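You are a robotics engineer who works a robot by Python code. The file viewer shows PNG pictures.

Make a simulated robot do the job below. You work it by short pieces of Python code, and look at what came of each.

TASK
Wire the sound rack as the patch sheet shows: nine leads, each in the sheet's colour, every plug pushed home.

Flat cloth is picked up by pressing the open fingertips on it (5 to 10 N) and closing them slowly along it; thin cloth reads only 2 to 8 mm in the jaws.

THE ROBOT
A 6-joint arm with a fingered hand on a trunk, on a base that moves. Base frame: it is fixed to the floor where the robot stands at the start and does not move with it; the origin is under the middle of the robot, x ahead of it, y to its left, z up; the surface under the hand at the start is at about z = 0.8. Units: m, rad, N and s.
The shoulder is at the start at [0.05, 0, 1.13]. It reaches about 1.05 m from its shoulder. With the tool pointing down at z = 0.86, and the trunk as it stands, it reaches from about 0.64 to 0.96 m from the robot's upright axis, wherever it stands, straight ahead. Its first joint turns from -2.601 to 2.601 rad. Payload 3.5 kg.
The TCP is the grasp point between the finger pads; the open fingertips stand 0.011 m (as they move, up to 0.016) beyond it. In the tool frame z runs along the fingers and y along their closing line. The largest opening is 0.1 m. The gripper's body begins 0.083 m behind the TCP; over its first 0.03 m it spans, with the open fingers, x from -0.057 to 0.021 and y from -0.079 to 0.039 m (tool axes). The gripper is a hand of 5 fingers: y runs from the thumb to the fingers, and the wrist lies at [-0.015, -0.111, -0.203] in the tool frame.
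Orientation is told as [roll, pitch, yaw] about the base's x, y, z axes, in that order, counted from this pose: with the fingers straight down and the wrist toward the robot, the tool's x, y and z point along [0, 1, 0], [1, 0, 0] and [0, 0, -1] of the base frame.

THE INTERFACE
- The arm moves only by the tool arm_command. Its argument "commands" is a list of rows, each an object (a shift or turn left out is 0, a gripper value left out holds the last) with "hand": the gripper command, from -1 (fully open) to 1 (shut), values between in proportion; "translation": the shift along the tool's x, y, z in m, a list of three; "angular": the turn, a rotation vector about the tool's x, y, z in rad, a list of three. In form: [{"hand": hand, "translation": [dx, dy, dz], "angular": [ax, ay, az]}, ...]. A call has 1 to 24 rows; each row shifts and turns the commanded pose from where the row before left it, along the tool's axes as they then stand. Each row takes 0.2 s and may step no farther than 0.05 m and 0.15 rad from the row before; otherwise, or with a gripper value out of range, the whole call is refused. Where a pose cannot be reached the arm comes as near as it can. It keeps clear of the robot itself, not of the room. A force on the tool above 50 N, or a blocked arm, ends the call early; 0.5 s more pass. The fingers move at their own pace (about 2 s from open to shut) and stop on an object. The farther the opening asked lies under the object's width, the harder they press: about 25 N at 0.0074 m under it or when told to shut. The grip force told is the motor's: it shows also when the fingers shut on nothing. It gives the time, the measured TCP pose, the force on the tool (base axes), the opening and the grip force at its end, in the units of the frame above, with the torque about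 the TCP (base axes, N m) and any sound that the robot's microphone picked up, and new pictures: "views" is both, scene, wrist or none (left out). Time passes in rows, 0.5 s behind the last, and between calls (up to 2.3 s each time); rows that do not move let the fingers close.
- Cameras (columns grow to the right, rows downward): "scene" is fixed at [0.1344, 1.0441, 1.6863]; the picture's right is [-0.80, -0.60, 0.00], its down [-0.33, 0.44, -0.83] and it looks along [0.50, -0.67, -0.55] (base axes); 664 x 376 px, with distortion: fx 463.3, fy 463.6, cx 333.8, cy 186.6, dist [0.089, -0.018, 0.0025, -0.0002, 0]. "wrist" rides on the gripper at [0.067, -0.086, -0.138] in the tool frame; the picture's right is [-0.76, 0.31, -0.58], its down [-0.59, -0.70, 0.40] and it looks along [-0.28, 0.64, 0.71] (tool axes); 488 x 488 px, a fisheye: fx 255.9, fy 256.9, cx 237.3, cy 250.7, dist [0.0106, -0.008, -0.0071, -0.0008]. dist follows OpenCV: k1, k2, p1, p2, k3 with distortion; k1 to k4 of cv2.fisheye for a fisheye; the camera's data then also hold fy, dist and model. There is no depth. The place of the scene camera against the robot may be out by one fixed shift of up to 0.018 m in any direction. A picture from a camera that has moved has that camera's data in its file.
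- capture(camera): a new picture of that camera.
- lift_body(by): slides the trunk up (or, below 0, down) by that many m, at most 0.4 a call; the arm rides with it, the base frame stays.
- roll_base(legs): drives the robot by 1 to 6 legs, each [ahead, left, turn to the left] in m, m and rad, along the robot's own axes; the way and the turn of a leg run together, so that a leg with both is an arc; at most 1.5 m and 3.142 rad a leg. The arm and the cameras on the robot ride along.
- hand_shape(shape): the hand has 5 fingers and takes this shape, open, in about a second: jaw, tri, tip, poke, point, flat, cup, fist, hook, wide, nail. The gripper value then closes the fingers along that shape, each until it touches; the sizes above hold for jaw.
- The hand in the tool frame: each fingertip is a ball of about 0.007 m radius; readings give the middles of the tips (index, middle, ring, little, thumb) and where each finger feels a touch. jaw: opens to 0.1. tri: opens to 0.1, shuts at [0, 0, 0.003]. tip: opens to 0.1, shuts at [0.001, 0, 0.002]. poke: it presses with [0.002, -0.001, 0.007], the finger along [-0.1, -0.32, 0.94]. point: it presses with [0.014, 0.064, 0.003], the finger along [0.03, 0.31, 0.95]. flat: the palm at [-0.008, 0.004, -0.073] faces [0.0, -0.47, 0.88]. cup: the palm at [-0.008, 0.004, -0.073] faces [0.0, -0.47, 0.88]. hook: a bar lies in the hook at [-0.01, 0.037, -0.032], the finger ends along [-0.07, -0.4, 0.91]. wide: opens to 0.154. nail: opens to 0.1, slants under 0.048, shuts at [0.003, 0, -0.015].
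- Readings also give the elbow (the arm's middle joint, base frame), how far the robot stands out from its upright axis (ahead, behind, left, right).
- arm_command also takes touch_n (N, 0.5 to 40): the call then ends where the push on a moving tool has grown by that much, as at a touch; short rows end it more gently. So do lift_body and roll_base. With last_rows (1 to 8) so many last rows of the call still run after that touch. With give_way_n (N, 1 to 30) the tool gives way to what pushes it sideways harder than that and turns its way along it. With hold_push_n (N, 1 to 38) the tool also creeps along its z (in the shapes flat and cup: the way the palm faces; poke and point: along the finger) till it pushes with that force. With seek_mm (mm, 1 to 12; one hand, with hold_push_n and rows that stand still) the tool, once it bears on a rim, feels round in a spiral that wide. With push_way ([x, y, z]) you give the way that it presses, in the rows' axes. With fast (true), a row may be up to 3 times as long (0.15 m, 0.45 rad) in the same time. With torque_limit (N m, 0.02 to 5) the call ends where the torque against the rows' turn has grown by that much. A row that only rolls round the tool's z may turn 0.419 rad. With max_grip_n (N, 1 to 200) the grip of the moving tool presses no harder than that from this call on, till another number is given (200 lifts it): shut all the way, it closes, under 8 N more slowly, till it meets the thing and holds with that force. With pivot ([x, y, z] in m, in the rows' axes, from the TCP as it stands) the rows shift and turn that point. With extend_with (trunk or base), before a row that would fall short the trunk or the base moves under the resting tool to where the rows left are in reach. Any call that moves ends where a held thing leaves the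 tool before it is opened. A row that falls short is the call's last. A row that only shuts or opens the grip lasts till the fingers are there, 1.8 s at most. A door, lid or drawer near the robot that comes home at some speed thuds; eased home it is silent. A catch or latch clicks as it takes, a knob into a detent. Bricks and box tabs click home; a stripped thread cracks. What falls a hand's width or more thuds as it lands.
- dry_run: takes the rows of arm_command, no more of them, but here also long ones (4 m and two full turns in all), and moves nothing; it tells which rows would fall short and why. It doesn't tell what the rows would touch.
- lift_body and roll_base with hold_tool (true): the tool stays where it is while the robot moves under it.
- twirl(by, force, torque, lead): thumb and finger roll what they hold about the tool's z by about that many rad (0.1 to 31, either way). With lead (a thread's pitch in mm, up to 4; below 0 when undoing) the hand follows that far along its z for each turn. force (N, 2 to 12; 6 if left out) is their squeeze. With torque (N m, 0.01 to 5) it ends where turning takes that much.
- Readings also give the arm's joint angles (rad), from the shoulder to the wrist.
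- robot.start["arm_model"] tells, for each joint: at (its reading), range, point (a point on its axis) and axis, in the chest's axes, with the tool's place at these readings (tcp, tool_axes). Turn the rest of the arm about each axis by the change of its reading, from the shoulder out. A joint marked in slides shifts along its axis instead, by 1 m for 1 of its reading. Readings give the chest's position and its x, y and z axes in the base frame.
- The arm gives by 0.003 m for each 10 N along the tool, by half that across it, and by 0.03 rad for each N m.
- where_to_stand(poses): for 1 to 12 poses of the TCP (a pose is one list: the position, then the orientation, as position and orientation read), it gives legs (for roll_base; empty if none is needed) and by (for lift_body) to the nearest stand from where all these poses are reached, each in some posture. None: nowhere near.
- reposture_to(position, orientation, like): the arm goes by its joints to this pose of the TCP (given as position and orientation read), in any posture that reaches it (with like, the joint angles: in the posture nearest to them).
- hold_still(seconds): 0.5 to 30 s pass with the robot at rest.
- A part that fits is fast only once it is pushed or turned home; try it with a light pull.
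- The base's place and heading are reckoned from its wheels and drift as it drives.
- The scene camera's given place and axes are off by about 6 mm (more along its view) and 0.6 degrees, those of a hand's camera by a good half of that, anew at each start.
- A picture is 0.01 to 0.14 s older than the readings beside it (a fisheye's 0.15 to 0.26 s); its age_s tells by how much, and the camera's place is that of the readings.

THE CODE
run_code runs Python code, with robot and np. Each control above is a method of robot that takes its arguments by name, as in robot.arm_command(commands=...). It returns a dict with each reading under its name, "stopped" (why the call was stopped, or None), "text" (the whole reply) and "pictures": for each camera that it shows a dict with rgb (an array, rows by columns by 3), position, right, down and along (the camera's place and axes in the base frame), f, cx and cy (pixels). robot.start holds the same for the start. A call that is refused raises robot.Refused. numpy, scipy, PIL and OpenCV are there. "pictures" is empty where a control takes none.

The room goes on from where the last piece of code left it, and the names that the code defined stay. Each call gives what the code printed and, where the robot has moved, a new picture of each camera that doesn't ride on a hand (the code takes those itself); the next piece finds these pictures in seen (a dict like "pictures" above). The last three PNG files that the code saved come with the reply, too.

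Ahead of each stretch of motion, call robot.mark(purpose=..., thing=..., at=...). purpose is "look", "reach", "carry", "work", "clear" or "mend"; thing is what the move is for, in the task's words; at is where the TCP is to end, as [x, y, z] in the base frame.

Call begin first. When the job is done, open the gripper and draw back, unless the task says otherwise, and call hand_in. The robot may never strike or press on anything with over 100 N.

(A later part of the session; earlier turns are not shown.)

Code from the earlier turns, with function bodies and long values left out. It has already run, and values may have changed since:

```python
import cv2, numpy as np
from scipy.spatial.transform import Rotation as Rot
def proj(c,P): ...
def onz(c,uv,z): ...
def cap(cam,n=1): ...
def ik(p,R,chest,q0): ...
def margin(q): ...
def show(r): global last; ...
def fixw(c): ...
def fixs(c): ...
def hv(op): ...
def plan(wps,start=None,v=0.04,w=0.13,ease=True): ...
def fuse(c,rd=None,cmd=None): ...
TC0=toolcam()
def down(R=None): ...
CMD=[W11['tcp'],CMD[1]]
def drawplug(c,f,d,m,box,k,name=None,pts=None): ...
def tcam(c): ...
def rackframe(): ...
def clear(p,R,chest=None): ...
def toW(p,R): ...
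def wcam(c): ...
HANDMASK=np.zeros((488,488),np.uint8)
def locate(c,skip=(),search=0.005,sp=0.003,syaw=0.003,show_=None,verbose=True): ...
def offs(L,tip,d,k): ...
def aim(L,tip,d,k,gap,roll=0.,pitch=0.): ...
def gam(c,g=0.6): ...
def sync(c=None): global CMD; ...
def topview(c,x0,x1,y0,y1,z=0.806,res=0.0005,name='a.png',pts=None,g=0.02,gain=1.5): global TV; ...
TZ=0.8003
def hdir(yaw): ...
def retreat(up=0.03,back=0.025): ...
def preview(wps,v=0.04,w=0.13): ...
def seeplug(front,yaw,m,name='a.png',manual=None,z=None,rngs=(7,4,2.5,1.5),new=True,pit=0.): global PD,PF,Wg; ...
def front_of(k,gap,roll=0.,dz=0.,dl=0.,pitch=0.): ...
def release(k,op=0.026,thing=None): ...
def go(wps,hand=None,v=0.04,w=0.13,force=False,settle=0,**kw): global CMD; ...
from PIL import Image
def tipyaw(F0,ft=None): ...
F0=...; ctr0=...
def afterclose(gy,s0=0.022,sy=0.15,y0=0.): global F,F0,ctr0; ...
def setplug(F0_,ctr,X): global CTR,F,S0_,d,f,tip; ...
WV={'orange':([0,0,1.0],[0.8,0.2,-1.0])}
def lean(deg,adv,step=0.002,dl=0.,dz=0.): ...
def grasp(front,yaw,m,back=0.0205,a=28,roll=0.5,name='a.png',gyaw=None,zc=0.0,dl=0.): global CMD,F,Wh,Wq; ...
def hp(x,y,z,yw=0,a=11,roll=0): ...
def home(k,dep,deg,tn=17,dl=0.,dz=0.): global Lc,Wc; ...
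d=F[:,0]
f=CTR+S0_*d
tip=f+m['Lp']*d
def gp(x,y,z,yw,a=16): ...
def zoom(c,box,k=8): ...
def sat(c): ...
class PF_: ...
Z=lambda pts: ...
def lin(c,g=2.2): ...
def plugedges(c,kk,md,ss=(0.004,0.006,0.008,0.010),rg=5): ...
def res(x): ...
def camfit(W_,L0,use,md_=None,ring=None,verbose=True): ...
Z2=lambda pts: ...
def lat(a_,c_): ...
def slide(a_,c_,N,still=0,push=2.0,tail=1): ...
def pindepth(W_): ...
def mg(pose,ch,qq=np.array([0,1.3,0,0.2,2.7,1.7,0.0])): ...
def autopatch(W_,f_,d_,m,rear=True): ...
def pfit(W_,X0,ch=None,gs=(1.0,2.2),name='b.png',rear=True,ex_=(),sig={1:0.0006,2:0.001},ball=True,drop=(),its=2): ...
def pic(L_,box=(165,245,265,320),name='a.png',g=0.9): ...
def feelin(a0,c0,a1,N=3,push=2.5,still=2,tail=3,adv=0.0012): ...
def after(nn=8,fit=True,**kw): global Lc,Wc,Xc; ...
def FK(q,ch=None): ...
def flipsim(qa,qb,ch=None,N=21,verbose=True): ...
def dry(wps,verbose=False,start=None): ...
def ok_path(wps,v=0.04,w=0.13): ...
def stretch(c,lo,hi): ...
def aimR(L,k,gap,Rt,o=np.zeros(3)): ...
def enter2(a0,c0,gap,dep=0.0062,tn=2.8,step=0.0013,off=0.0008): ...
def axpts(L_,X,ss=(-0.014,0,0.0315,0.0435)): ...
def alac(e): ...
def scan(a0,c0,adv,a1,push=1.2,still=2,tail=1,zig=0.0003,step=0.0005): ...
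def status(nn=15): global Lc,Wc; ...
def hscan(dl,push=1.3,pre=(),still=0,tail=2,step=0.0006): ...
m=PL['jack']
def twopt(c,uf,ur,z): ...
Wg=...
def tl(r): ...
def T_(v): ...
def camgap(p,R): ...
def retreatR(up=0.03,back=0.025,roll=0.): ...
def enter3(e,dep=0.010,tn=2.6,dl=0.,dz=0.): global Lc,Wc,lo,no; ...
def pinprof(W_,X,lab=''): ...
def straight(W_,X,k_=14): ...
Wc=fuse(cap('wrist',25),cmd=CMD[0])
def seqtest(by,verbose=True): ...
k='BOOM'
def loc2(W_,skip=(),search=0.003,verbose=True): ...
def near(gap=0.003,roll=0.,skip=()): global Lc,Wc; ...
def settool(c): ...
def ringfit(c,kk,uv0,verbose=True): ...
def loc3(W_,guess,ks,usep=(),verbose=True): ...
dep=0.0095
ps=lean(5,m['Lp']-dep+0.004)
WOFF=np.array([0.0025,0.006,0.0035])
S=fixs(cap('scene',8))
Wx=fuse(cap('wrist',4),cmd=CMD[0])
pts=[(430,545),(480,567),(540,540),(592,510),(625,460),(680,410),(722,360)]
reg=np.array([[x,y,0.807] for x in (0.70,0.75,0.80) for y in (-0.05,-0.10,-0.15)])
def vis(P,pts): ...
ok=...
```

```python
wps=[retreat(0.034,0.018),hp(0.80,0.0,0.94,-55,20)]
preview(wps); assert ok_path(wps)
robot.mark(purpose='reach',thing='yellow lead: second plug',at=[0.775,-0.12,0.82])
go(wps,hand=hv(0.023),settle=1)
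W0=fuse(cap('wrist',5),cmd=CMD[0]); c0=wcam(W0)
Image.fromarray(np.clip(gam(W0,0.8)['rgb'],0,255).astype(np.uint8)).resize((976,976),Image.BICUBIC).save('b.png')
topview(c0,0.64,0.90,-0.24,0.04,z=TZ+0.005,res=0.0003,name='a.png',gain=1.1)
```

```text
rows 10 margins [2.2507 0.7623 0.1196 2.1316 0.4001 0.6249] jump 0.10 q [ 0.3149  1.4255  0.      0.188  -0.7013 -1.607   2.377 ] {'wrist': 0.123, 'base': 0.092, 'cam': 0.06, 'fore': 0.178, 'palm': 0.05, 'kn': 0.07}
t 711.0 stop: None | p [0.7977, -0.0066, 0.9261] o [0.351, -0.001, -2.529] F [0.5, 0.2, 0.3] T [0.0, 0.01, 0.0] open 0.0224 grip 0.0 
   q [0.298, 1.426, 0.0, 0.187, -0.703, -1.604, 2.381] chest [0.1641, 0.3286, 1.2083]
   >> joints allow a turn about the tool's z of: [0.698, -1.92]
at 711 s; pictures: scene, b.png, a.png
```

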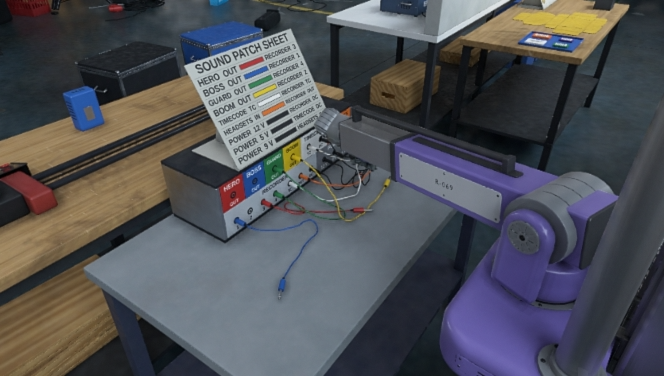

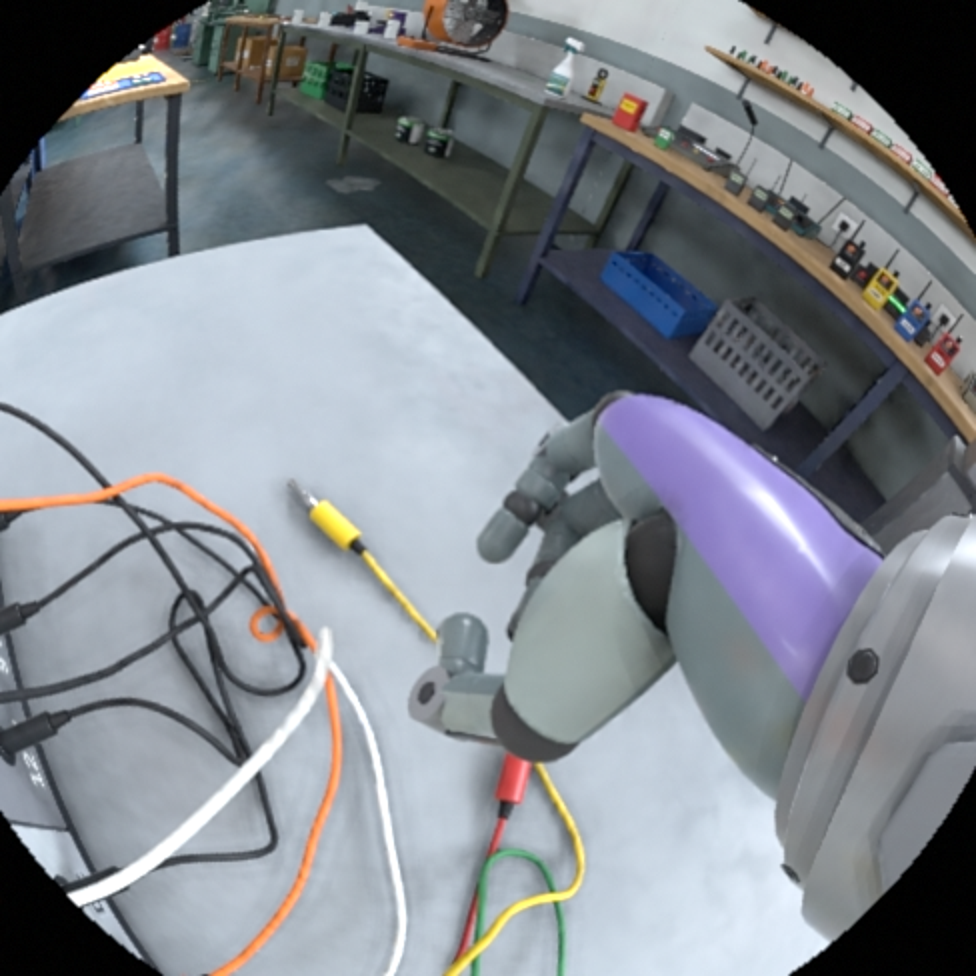

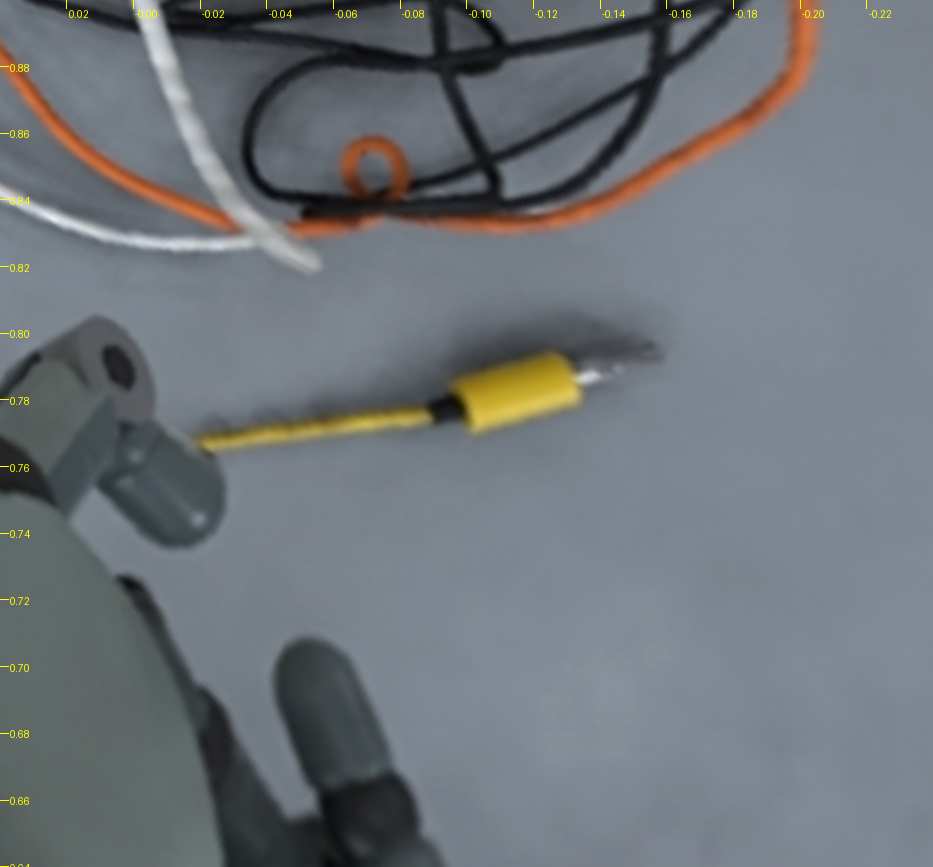

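```python
f0=np.array([0.7875,-0.1295,TZ+0.0072]); yd=-74.5; G=f0-0.022*hdir(np.radians(yd))
wps=[gp(0.776,-0.085,0.875,-72,20),gp(G[0],G[1],TZ+0.036,yd-1,20)]
preview(wps+[gp(G[0],G[1],TZ+0.0078,yd-2,20)]); assert ok_path(wps)
robot.mark(purpose='reach',thing='yellow lead: second plug',at=[float(x) for x in gp(G[0],G[1],TZ+0.0078,yd,20)[0]])
go(wps,hand=hv(0.023),v=0.03,settle=2)
fr,yw=seeplug(f0,np.radians(yd),m)
Image.fromarray(np.clip(gam(Wg,0.8)['rgb'],0,255).astype(np.uint8)).resize((976,976),Image.BICUBIC).save('b.png')
```

```text
rows 6 margins [2.0889 0.6054 0.0398 2.1665 0.3663 0.3643] jump 0.06 q [ 0.4767  1.2686  0.      0.2919 -0.6434 -1.6145  2.6377] {'wrist': 0.086, 'base': 0.123, 'cam': 0.115, 'fore': 0.136, 'palm': 0.173, 'kn': 0.238}
t 713.1 stop: None | p [0.7783, -0.1156, 0.8197] o [0.347, 0.0, -2.886] F [-0.3, 0.1, -0.2] T [0.02, -0.02, 0.04] open 0.0224 grip 0.1 
   q [0.461, 1.302, 0.0, 0.279, -0.649, -1.628, 2.602] chest [0.1631, 0.3282, 1.2065]
   >> mean force: [-0.11, -0.27, -0.26]
   >> joints allow a turn about the tool's z of: [0.524, -2.094]
fit: front 13.4 mm ahead, off left/up 5.7 0.1 mm, yaw 2.0 pitch -0.0 deg, rms 0.31 px
front [ 0.793  -0.1263  0.8076] yaw -72.5 box 154 268
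at 713 s; pictures: scene, a.png, b.png
```

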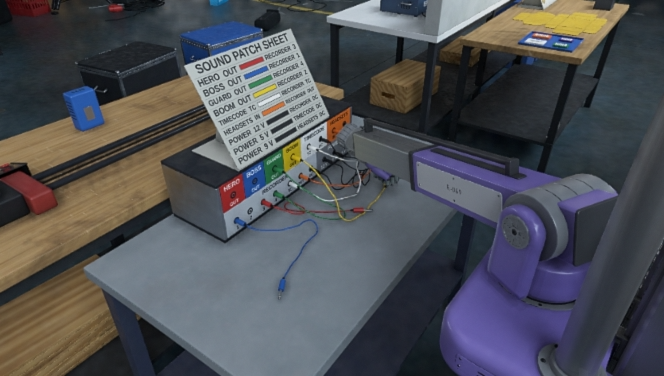

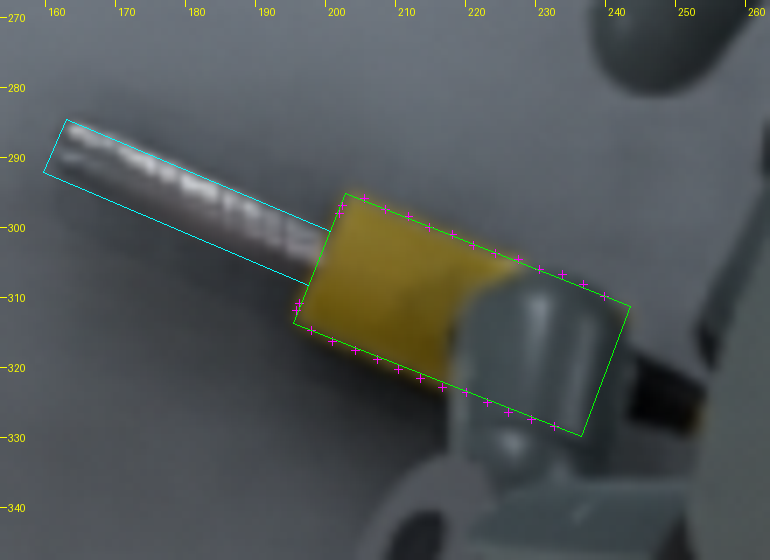

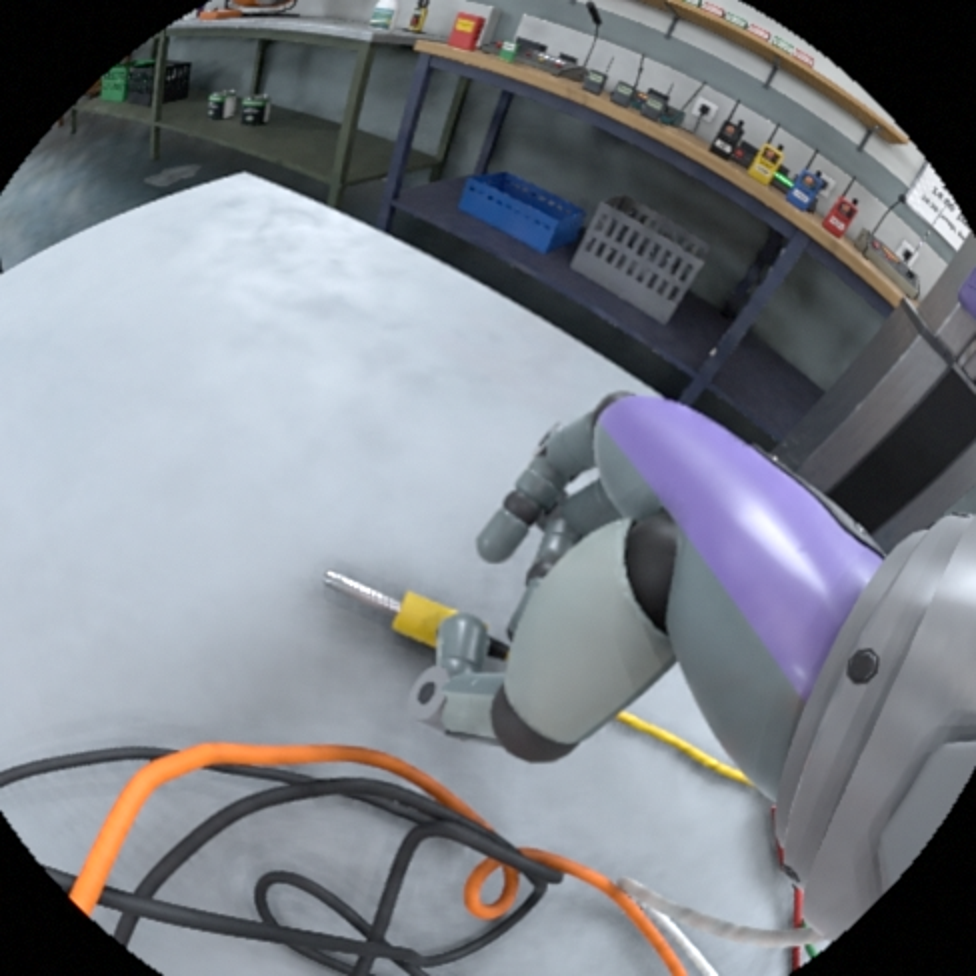

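```python
gy=yw-np.radians(2.5)
ok=grasp(fr,yw,m,back=0.022,a=21,gyaw=gy); print(ok)
if ok:
    show(robot.arm_command(commands=[{'hand':1.0},{}],max_grip_n=11,hold_push_n=3,push_way=down()))
    Wq=sync(fuse(cap('wrist',12))); afterclose(gy,y0=np.radians(2))
    X0=np.array([0.022,0.0,0.0,np.radians(2.0),0.]); rs=[]
    for ch in WV['yellow']: rs+=pfit(Wq,X0,ch=ch,name=None,sig={1:0.001,2:0.0003,4:0.004})
    Xq=np.mean(rs[2:],0); setplug(F0,ctr0,Xq); drawplug(gam(tcam(Wq)),f,d,m,(150,240,280,335),7,'a.png')
```

```text
t 715.5 stop: stopped in row 9: the force on the tool changed by as much as was asked; the commanded pose now lies on the row's line, as far along as the tool got | p [0.7832, -0.1111, 0.7951] o [0.364, 0.004, -2.878] F [0.5, -0.8, 2.5] T [0.03, 0.04, 0.04] open 0.0221 grip 0.1 
   q [0.452, 1.269, 0.0, 0.286, -0.656, -1.592, 2.635] chest [0.163, 0.3283, 1.2066]
   >> touch: [[-0.002, 0.0169, -0.0066], -, -, -, -]
   >> joints allow a turn about the tool's z of: [0.524, -2.094]
   >> stopped in row 9: the force on the tool changed by as much as was asked; the commanded pose now lies on the row's line, as far along as the tool got
   off by [-0.0008  0.0025  0.0016]
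t 718.0 stop: None | p [0.7839, -0.1096, 0.7931] o [0.365, 0.007, -2.877] F [0.1, 0.9, 2.2] T [0.04, -0.03, -0.02] open 0.0095 grip 5.1 
   q [0.45, 1.267, 0.0, 0.286, -0.656, -1.59, 2.637] chest [0.1629, 0.3285, 1.2065]
   >> mean force: [0.22, -0.16, 2.21]
   >> touch: [[0.0029, 0.0059, -0.0134], -, -, -, [0.003, -0.0074, -0.0153]]
   >> joints allow a turn about the tool's z of: [0.524, -2.094]
True
t 718.7 stop: None | p [0.7841, -0.1098, 0.793] o [0.365, 0.007, -2.877] F [0.3, -0.1, 3.0] T [0.04, -0.01, 0.02] open 0.0085 grip 11.1 
   q [0.45, 1.267, 0.0, 0.286, -0.656, -1.59, 2.637] chest [0.1629, 0.3284, 1.2066]
   >> mean force: [0.43, 0.85, 2.63]
   >> touch: [[0.0043, 0.0075, -0.015], -, -, -, [0.0025, -0.0077, -0.0139]]
   >> joints allow a turn about the tool's z of: [0.524, -2.094]
pinch height over axis mm [0.7 1.5]
fit: front 22.8 mm ahead, off left/up 0.5 0.2 mm, yaw 1.6 pitch 0.1 deg, rms 0.19 px
ctr0 [ 0.0033 -0.0005 -0.0141] yaw in hand 3.6, tip line 2.6
s 21.6 left 0.2 up 0.1 yaw 1.4±0.4 pitch 0.0±0.2 r 7.20 L 31.70 sg 1.09 sh 0.30 Lp 29.50 rp 3.00 rms 2.28
    g 1.0 tip left 1.4 up 0.2
s 22.4 left -0.0 up -0.1 yaw 1.9±0.6 pitch -0.0±0.2 r 7.20 L 31.70 sg 0.78 sh 0.30 Lp 29.50 rp 3.00 rms 1.36
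    g 2.2 tip left 1.7 up -0.1
s 22.8 left 0.5 up 0.1 yaw 3.8±0.2 pitch 0.4±0.2 r 7.20 L 31.70 sg 1.42 sh 0.30 Lp 29.50 rp 3.00 rms 1.24
    g 1.0 tip left 3.9 up 0.5
s 22.8 left 0.2 up -0.5 yaw 3.2±0.3 pitch 0.3±0.2 r 7.20 L 31.70 sg 1.11 sh 0.30 Lp 29.50 rp 3.00 rms 1.91
    g 2.2 tip left 3.2 up -0.2
at 719 s; pictures: scene, a.png
```

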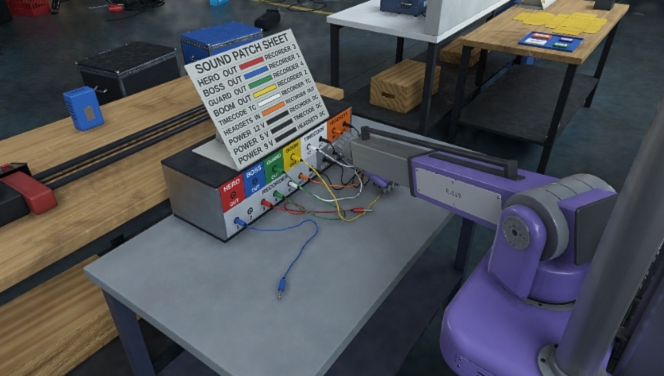

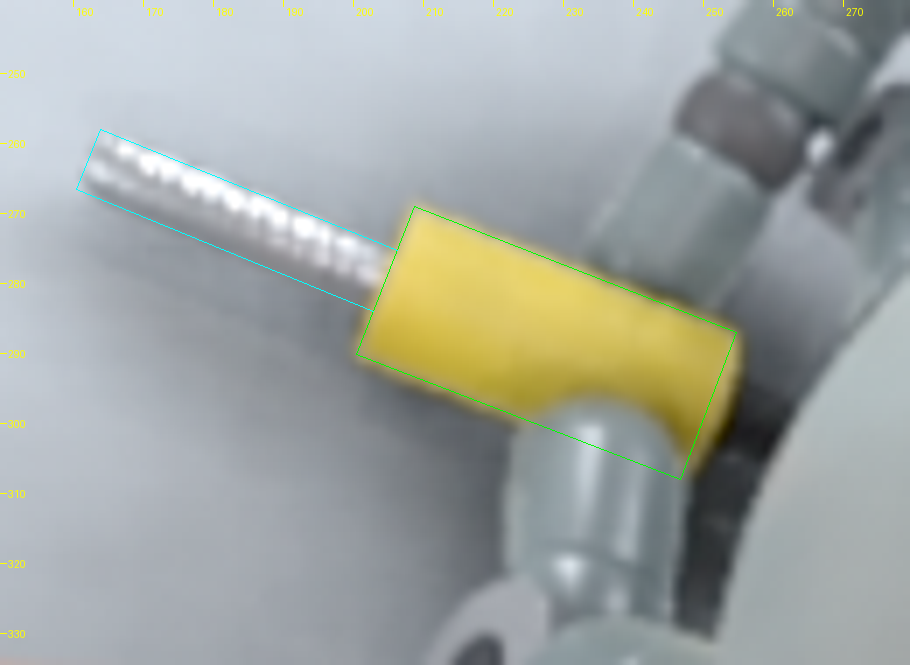

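```python
k='R2'; RO=np.radians(15)
Xq=np.array([0.0227,0.0003,0.0,np.radians(3.2),0.]); setplug(F0,ctr0,Xq)
P1=front_of(k,0.011,RO,dz=0.0015)
wps=[(CMD[0]+[-0.004,0.003,0.028],CMD[1]),hp(0.705,-0.03,0.845,-75,21),hp(0.712,0.10,0.848,-68,21),hp(0.80,0.26,0.865,-38,21,5),front_of(k,0.05,RO,dz=0.004),P1]
preview(wps); print(ok_path(wps))
ps=plan(wps); q=np.array(last['joint angles'])
for p_,R_ in ps:
    q=ik(p_,R_,last['chest position'],q); print(p_.round(3),margin(q).round(2))
```

```text
rows 19 margins [2.1041 0.5943 0.0533 2.2062 0.3421 0.258 ] jump 0.12 q [-0.0656  1.3252  0.      0.1808 -0.4769 -1.1089  1.9887] {'wrist': 0.103, 'base': 0.082, 'cam': 0.035, 'fore': 0.162, 'palm': 0.065, 'kn': 0.092}
True
[ 0.78  -0.108  0.808] [2.1  0.62 0.05 2.21 0.4  0.38]
[ 0.76  -0.091  0.823] [2.11 0.63 0.08 2.21 0.39 0.37]
[ 0.732 -0.065  0.827] [2.13 0.62 0.12 2.21 0.38 0.35]
[ 0.709 -0.037  0.83 ] [2.16 0.61 0.15 2.22 0.37 0.33]
[ 0.704 -0.001  0.831] [2.21 0.6  0.16 2.23 0.37 0.31]
[0.706 0.038 0.832] [2.27 0.6  0.15 2.24 0.36 0.28]
[0.709 0.076 0.833] [2.34 0.59 0.14 2.25 0.34 0.26]
[0.721 0.112 0.836] [2.41 0.6  0.13 2.25 0.35 0.27]
[0.739 0.146 0.839] [2.47 0.6  0.12 2.25 0.39 0.3 ]
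[0.758 0.18  0.843] [2.53 0.61 0.12 2.24 0.42 0.34]
[0.777 0.213 0.846] [2.54 0.62 0.12 2.24 0.45 0.38]
[0.796 0.244 0.849] [2.49 0.63 0.12 2.24 0.49 0.42]
[0.814 0.262 0.849] [2.47 0.64 0.12 2.24 0.56 0.5 ]
[0.832 0.272 0.847] [2.47 0.64 0.13 2.26 0.64 0.6 ]
[0.851 0.282 0.846] [2.48 0.64 0.13 2.28 0.72 0.71]
[0.869 0.293 0.844] [2.48 0.65 0.13 2.31 0.8  0.82]
[0.887 0.302 0.842] [2.49 0.65 0.14 2.36 0.87 0.94]
[0.916 0.308 0.84 ] [2.5  0.66 0.16 2.38 0.9  1.01]
[0.934 0.309 0.839] [2.5  0.66 0.15 2.39 0.9  1.01]
at 719 s; pictures: scene
```

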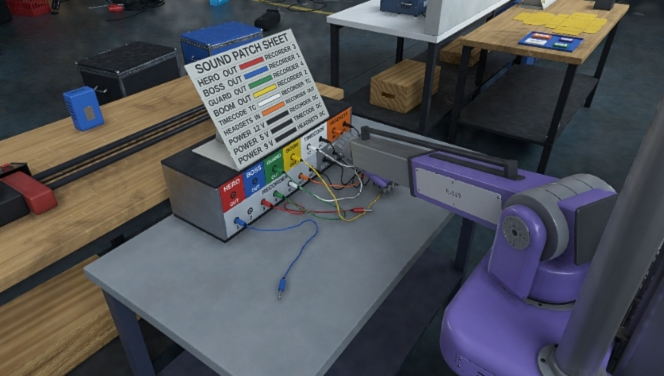

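```python
wps=[(CMD[0]+[-0.004,0.003,0.028],CMD[1]),hp(0.69,-0.03,0.845,-72,21),hp(0.69,0.11,0.848,-62,21),hp(0.79,0.27,0.865,-30,21,5),front_of(k,0.05,RO,dz=0.004),P1]
preview(wps); assert ok_path(wps)
robot.mark(purpose='carry',thing='yellow lead: second plug to RECORDER IN 2',at=[float(x) for x in P1[0]])
go(wps,v=0.034,w=0.12,settle=2)
Wl=fuse(cap('wrist',20),cmd=CMD[0]); L=loc2(Wl,search=0.005); n,l=rackframe()
e=offs(L,tip,d,k); pic(L,box=(135,225,275,330))
Image.fromarray(np.clip(gam(Wl,0.8)['rgb'],0,255).astype(np.uint8)).resize((976,976),Image.BICUBIC).save('b.png')
```

```text
rows 19 margins [2.1037 0.5751 0.0532 2.2003 0.3948 0.3063] jump 0.12 q [-0.0656  1.3252  0.      0.1808 -0.4769 -1.1089  1.9887] {'wrist': 0.103, 'base': 0.082, 'cam': 0.035, 'fore': 0.164, 'palm': 0.065, 'kn': 0.092}
t 723.6 stop: None | p [0.9345, 0.3084, 0.8376] o [0.35, 0.262, -1.6] F [0.1, -0.3, -0.2] T [0.0, 0.01, 0.03] open 0.0076 grip 4.8 
   q [-0.077, 1.323, 0.0, 0.18, -0.476, -1.107, 1.991] chest [0.1645, 0.3294, 1.2079]
   >> mean force: [0.02, 0.14, -0.18]
   >> touch: [[0.0023, 0.0071, -0.0143], -, -, -, [0.0026, -0.0074, -0.0143]]
   >> joints allow a turn about the tool's z of: [1.396, -1.047]
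locate ['HERO', 'BOSS', 'GUARD', 'R1', 'R2', 'R3', 'R4'] shift mm [-0.8 -1.9 -0.3] rot deg [ 0.13 -0.    0.1 ] max res px 0.3
pin vs R2: gap 11.7 left -2.6 up 0.3 mm; axis yaw -0.1 pitch -0.1 deg
at 724 s; pictures: scene, a.png, b.png
```

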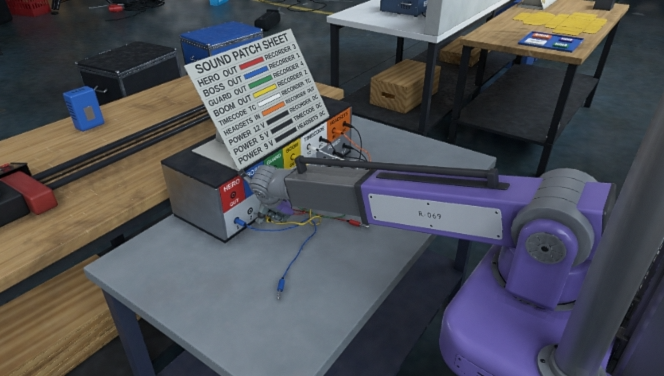

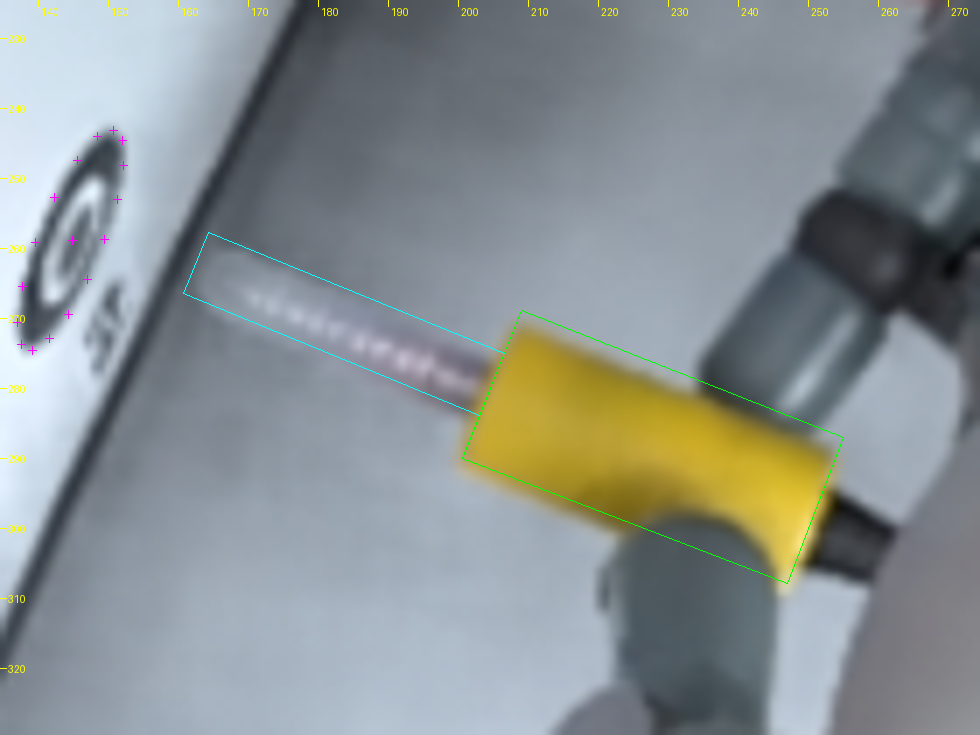

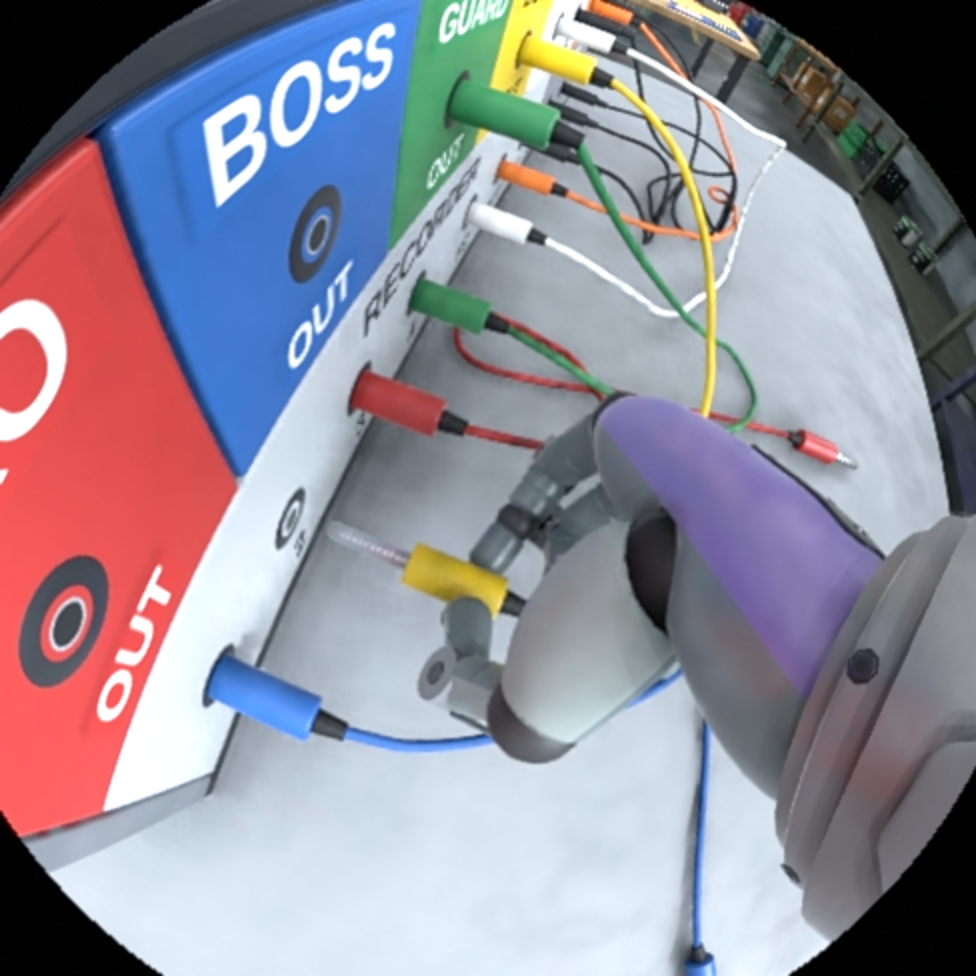

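```python
X0=np.array([0.0227,0.0006,-0.001,np.radians(2.0),np.radians(-1.5)]); res_=[]
for ch in ([0,0,1.0],[0.5,0.5,-1.0],None):
    print('ch',ch); res_+=pfit(Wl,X0,ch=ch,name='b.png' if ch==[0,0,1.0] else None,sig={1:0.001,2:0.0015})
print('tip line',np.degrees(tipyaw(F0)),last['fingertips'])
Xm=np.mean(res_,0); setplug(F0,ctr0,Xm); offs(L,tip,d,k); pic(L,box=(150,245,270,320),g=0.8)
Image.fromarray(np.vstack([straight(Wq,Xq,10),straight(Wl,Xm,10)])).save('c.png')
```

```text
ch [0, 0, 1.0]
s 22.7 left -0.3 up -3.5 yaw 0.9±0.6 pitch -2.1±0.9 r 7.20 L 31.70 sg 1.19 sh 0.30 Lp 29.50 rp 3.00 rms 4.01
    g 1.0 tip left 0.6 up -5.4
s 22.8 left 1.2 up -0.8 yaw 1.2±0.8 pitch -1.8±1.3 r 7.20 L 31.70 sg 1.12 sh 0.30 Lp 29.50 rp 3.00 rms 3.05
    g 2.2 tip left 2.4 up -2.4
ch [0.5, 0.5, -1.0]
s 22.6 left 0.1 up -3.2 yaw 0.7±0.5 pitch -1.8±0.7 r 7.20 L 31.70 sg 1.51 sh 0.30 Lp 29.50 rp 3.00 rms 1.49
    g 1.0 tip left 0.8 up -4.8
s 22.6 left 1.2 up -1.3 yaw -2.2±0.6 pitch -7.2±0.9 r 7.20 L 31.70 sg 1.23 sh 0.30 Lp 29.50 rp 3.00 rms 4.18
    g 2.2 tip left -0.8 up -7.9
ch None
s 23.3 left 1.4 up -0.6 yaw 3.1±0.6 pitch 0.7±0.9 r 7.20 L 31.70 sg 0.77 sh 0.30 Lp 29.50 rp 3.00 rms 2.89
    g 1.0 tip left 4.3 up 0.0
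s 23.2 left 1.2 up -1.0 yaw 2.1±0.9 pitch -1.0±1.3 r 7.20 L 31.70 sg 0.74 sh 0.30 Lp 29.50 rp 3.00 rms 3.77
    g 2.2 tip left 3.1 up -1.9
tip line 3.414336042804275 [[0.0037, 0.0121, -0.0146], [-0.0083, -0.016, -0.0475], [-0.0232, -0.0192, -0.0545], [-0.0319, -0.0169, -0.061], [0.0024, -0.0131, -0.0149]]
pin vs R2: gap 11.6 left -3.1 up -3.7 mm; axis yaw -1.7 pitch -2.8 deg
 tip [162.5 262.1] front [204.8 279.5] rear [251.  297.4] len 45.72 49.60
 tip [163.1 263.4] front [204.1 280.9] rear [249.7 299.4] len 44.54 49.25
at 724 s; pictures: b.png, a.png, c.png
```

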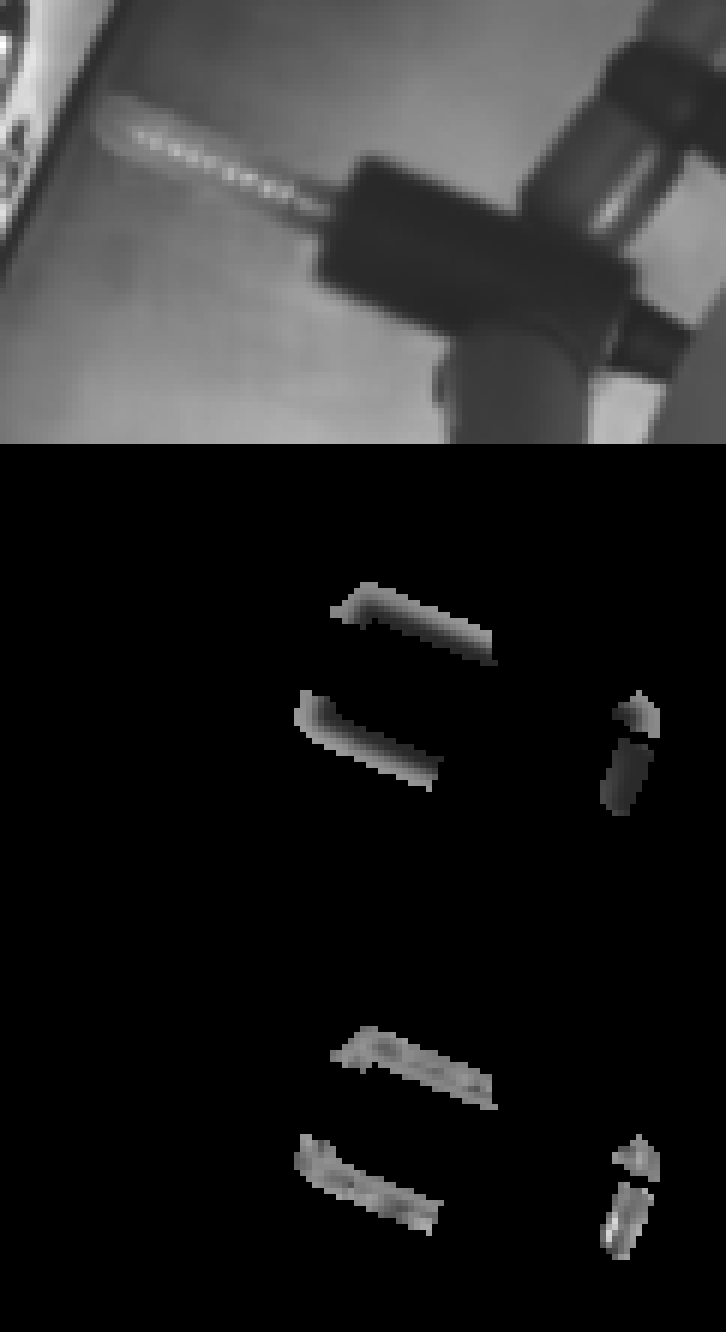

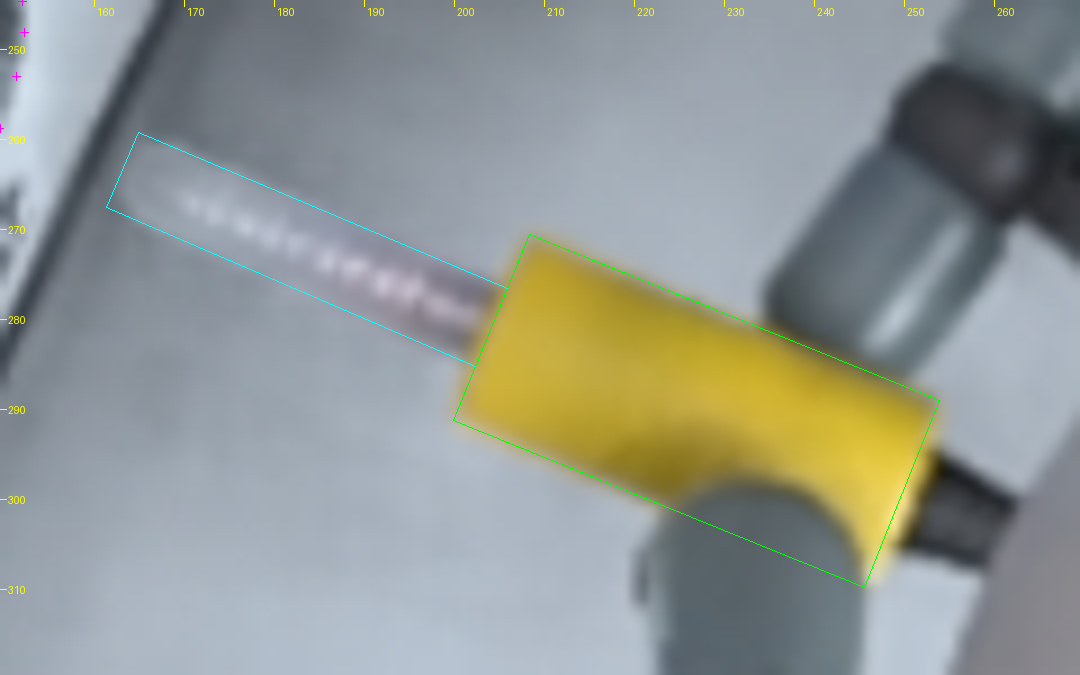

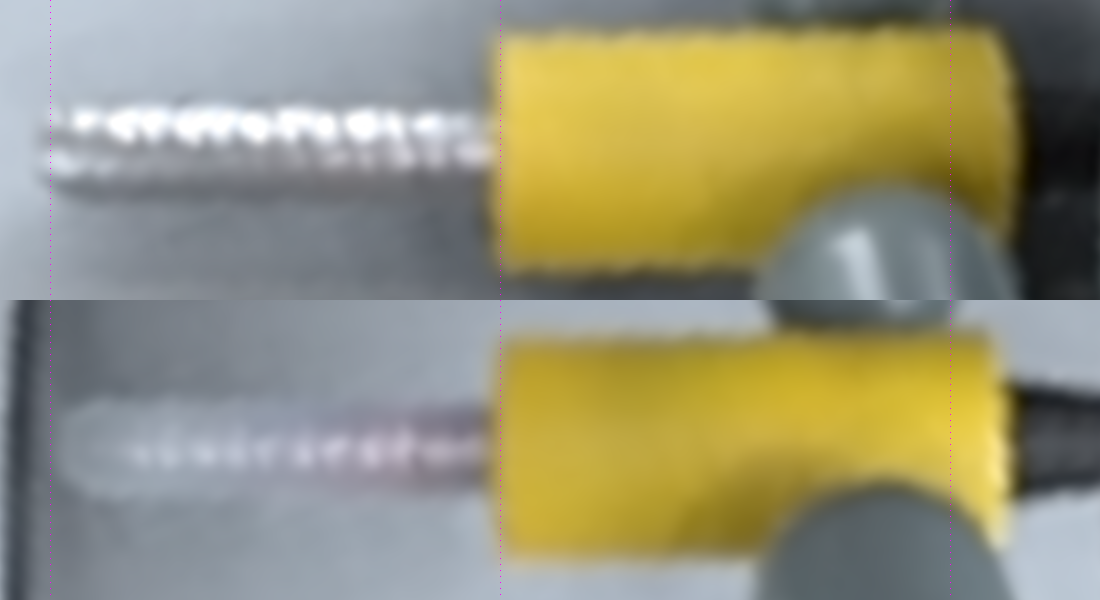

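```python
X=np.array([0.0228,0.0008,-0.0015,np.radians(1.38),np.radians(-1.68)]); setplug(F0,ctr0,X); offs(L,tip,d,k)
robot.mark(purpose='work',thing='yellow lead: plug into RECORDER IN 2',at=[float(x) for x in aim(L,tip,d,k,-m['Lp'],RO)[0]])
e=near(roll=RO,skip=['R2'])
for ch in ([0,0,1.0],None): pfit(Wc,X,ch=ch,name=None,sig={1:0.001,2:0.0015})
```

```text
pin vs R2: gap 11.6 left -2.9 up -3.0 mm; axis yaw -1.4 pitch -2.2 deg
t 725.0 stop: None | p [0.9431, 0.3108, 0.8376] o [0.391, 0.256, -1.564] F [-0.5, 0.1, 0.3] T [0.01, -0.02, 0.01] open 0.0084 grip 4.8 
   q [-0.08, 1.318, 0.0, 0.182, -0.494, -1.059, 1.995] chest [0.1645, 0.3294, 1.2079]
   >> touch: [[0.0025, 0.007, -0.0146], -, -, -, [0.0027, -0.0079, -0.0132]]
   >> joints allow a turn about the tool's z of: [1.571, -1.047]
locate ['HERO', 'BOSS', 'GUARD', 'R1'] shift mm [-1.  -2.9 -0.2] rot deg [ 0.17  0.39 -0.36] max res px 0.31
pin vs R2: gap 4.2 left -0.3 up -1.6 mm; axis yaw -0.4 pitch -0.3 deg
s 22.8 left -0.3 up -3.4 yaw 1.2±0.8 pitch -1.7±1.4 r 7.20 L 31.70 sg 1.18 sh 0.30 Lp 29.50 rp 3.00 rms 4.02
    g 1.0 tip left 0.8 up -4.9
s 22.7 left 1.1 up -1.0 yaw -0.8±0.9 pitch -4.9±1.5 r 7.20 L 31.70 sg 1.16 sh 0.30 Lp 29.50 rp 3.00 rms 3.30
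    g 2.2 tip left 0.4 up -5.4
s 23.3 left 0.8 up -1.8 yaw 4.8±0.8 pitch 3.1±1.1 r 7.20 L 31.70 sg 0.84 sh 0.30 Lp 29.50 rp 3.00 rms 2.74
    g 1.0 tip left 5.2 up 1.1
s 23.2 left 0.4 up -2.3 yaw 3.8±1.1 pitch 0.9±1.6 r 7.20 L 31.70 sg 0.78 sh 0.30 Lp 29.50 rp 3.00 rms 4.06
    g 2.2 tip left 3.8 up -1.5
at 725 s; pictures: scene, a.png
```

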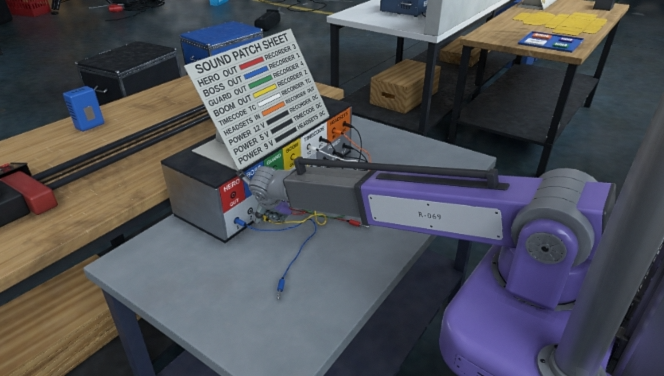

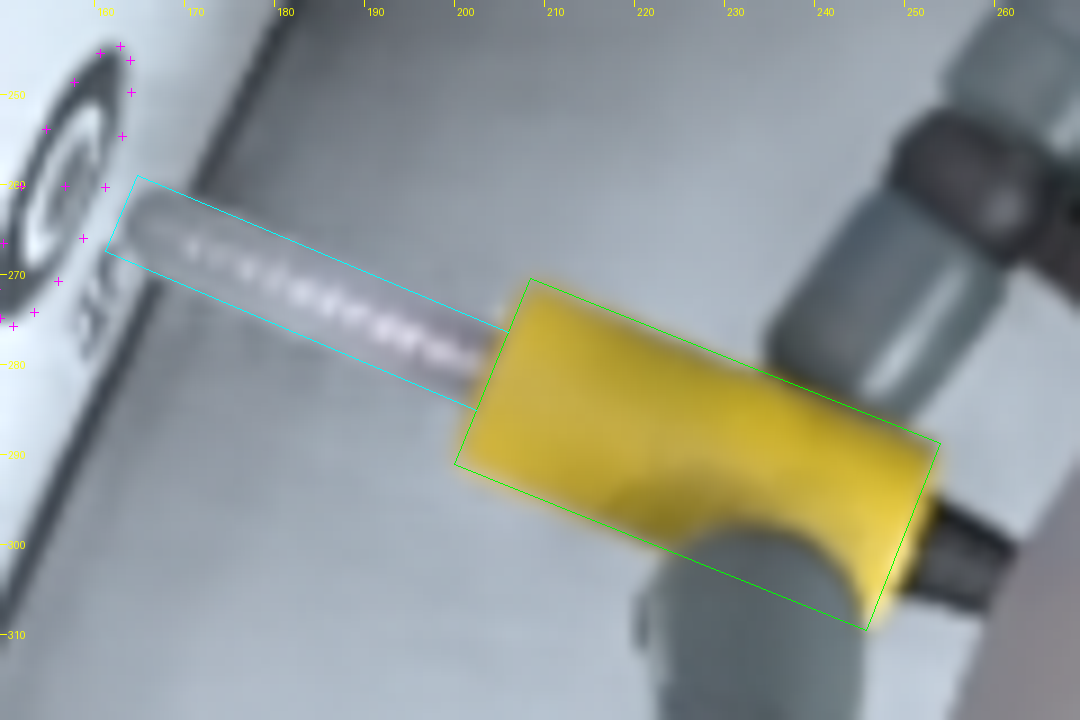

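```python
La=locate(Wc); offs(La,tip,d,k)
Lb=loc2(Wc); offs(Lb,tip,d,k)
Lb0=locate(Wl); offs(Lb0,tip,d,k)
c0=settool(wcam(Wc)); offs(c0,tip,d,k)
try:
    L2=camfit(Wc,La,[('R1',0,'jack'),('R1',1,'jack'),('R3',0,'jack'),('R3',1,'jack'),('R4',0,'jack'),('R4',1,'jack')]); offs(L2,tip,d,k)
except Exception as ex: print(ex)
pic(La,box=(140,240,230,305),g=0.8)
```

```text
locate ['HERO', 'BOSS', 'R2'] shift mm [-0.8 -2.7 -0.3] rot deg [ 0.09  0.49 -0.47] max res px 0.25
pin vs R2: gap 4.4 left -0.3 up -1.6 mm; axis yaw -0.5 pitch -0.4 deg
locate ['HERO', 'BOSS', 'GUARD', 'R1', 'R2'] shift mm [-0.8 -2.9 -0.2] rot deg [ 0.15  0.53 -0.39] max res px 0.24
pin vs R2: gap 4.4 left -0.3 up -1.6 mm; axis yaw -0.4 pitch -0.5 deg
locate ['HERO', 'BOSS', 'R2'] shift mm [-0.8 -1.8 -0.3] rot deg [ 0.06 -0.01  0.05] max res px 0.21
pin vs R2: gap 11.6 left -3.0 up -2.9 mm; axis yaw -1.4 pitch -2.2 deg
pin vs R2: gap 1.8 left 2.4 up -0.9 mm; axis yaw -0.1 pitch 0.0 deg
camfit left 0.4 up -0.5 mm roll -1.3 mrad [-0.06 -0.01  0.29  0.02 -0.14  0.04]
pin vs R2: gap 4.4 left -0.1 up -2.1 mm; axis yaw -0.5 pitch -0.4 deg
at 725 s; pictures: a.png
```

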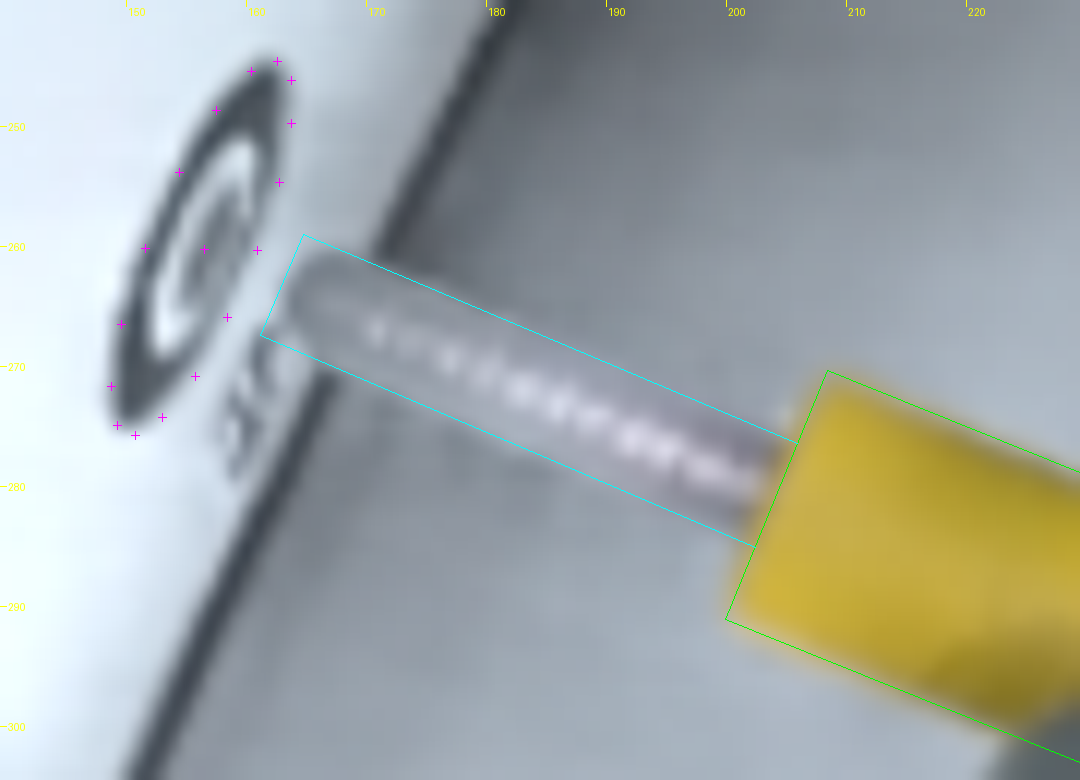

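```python
no=Rot.from_euler('z',-WOFF[2]).apply(n); lo=Rot.from_euler('z',-WOFF[2]).apply(l)
show(robot.arm_command(commands=[T_(np.array([0,0,0.0019])+0.0022*no)])); sync()
Wc=fuse(cap('wrist',20),cmd=CMD[0]); Lc=loc2(Wc,skip=['R2']); e=offs(Lc,tip,d,k)
L2=camfit(Wc,Lc,[('R1',0,'jack'),('R1',1,'jack'),('R3',0,'jack'),('R3',1,'jack'),('R4',0,'jack'),('R4',1,'jack')]); offs(L2,tip,d,k)
pic(Lc,box=(140,240,230,305),g=0.8)
```

```text
t 725.4 stop: None | p [0.9467, 0.3108, 0.839] o [0.391, 0.256, -1.564] F [0.8, -0.6, 1.0] T [0.02, 0.0, 0.02] open 0.0084 grip 5.0 
   q [-0.079, 1.321, 0.0, 0.182, -0.492, -1.061, 1.991] chest [0.1645, 0.3294, 1.2079]
   >> touch: [[0.0028, 0.0066, -0.0141], -, -, -, [0.0034, -0.0075, -0.0141]]
   >> joints allow a turn about the tool's z of: [1.571, -1.047]
no sockets
pin vs R2: gap -1.1 left 1.0 up 0.3 mm; axis yaw -0.1 pitch 0.0 deg
camfit left -0.0 up -1.4 mm roll -1.5 mrad [-0.07 -0.    0.46  0.03 -0.13  0.06]
pin vs R2: gap -1.1 left 0.7 up -1.0 mm; axis yaw -0.1 pitch 0.0 deg
at 725 s; pictures: scene, a.png
```

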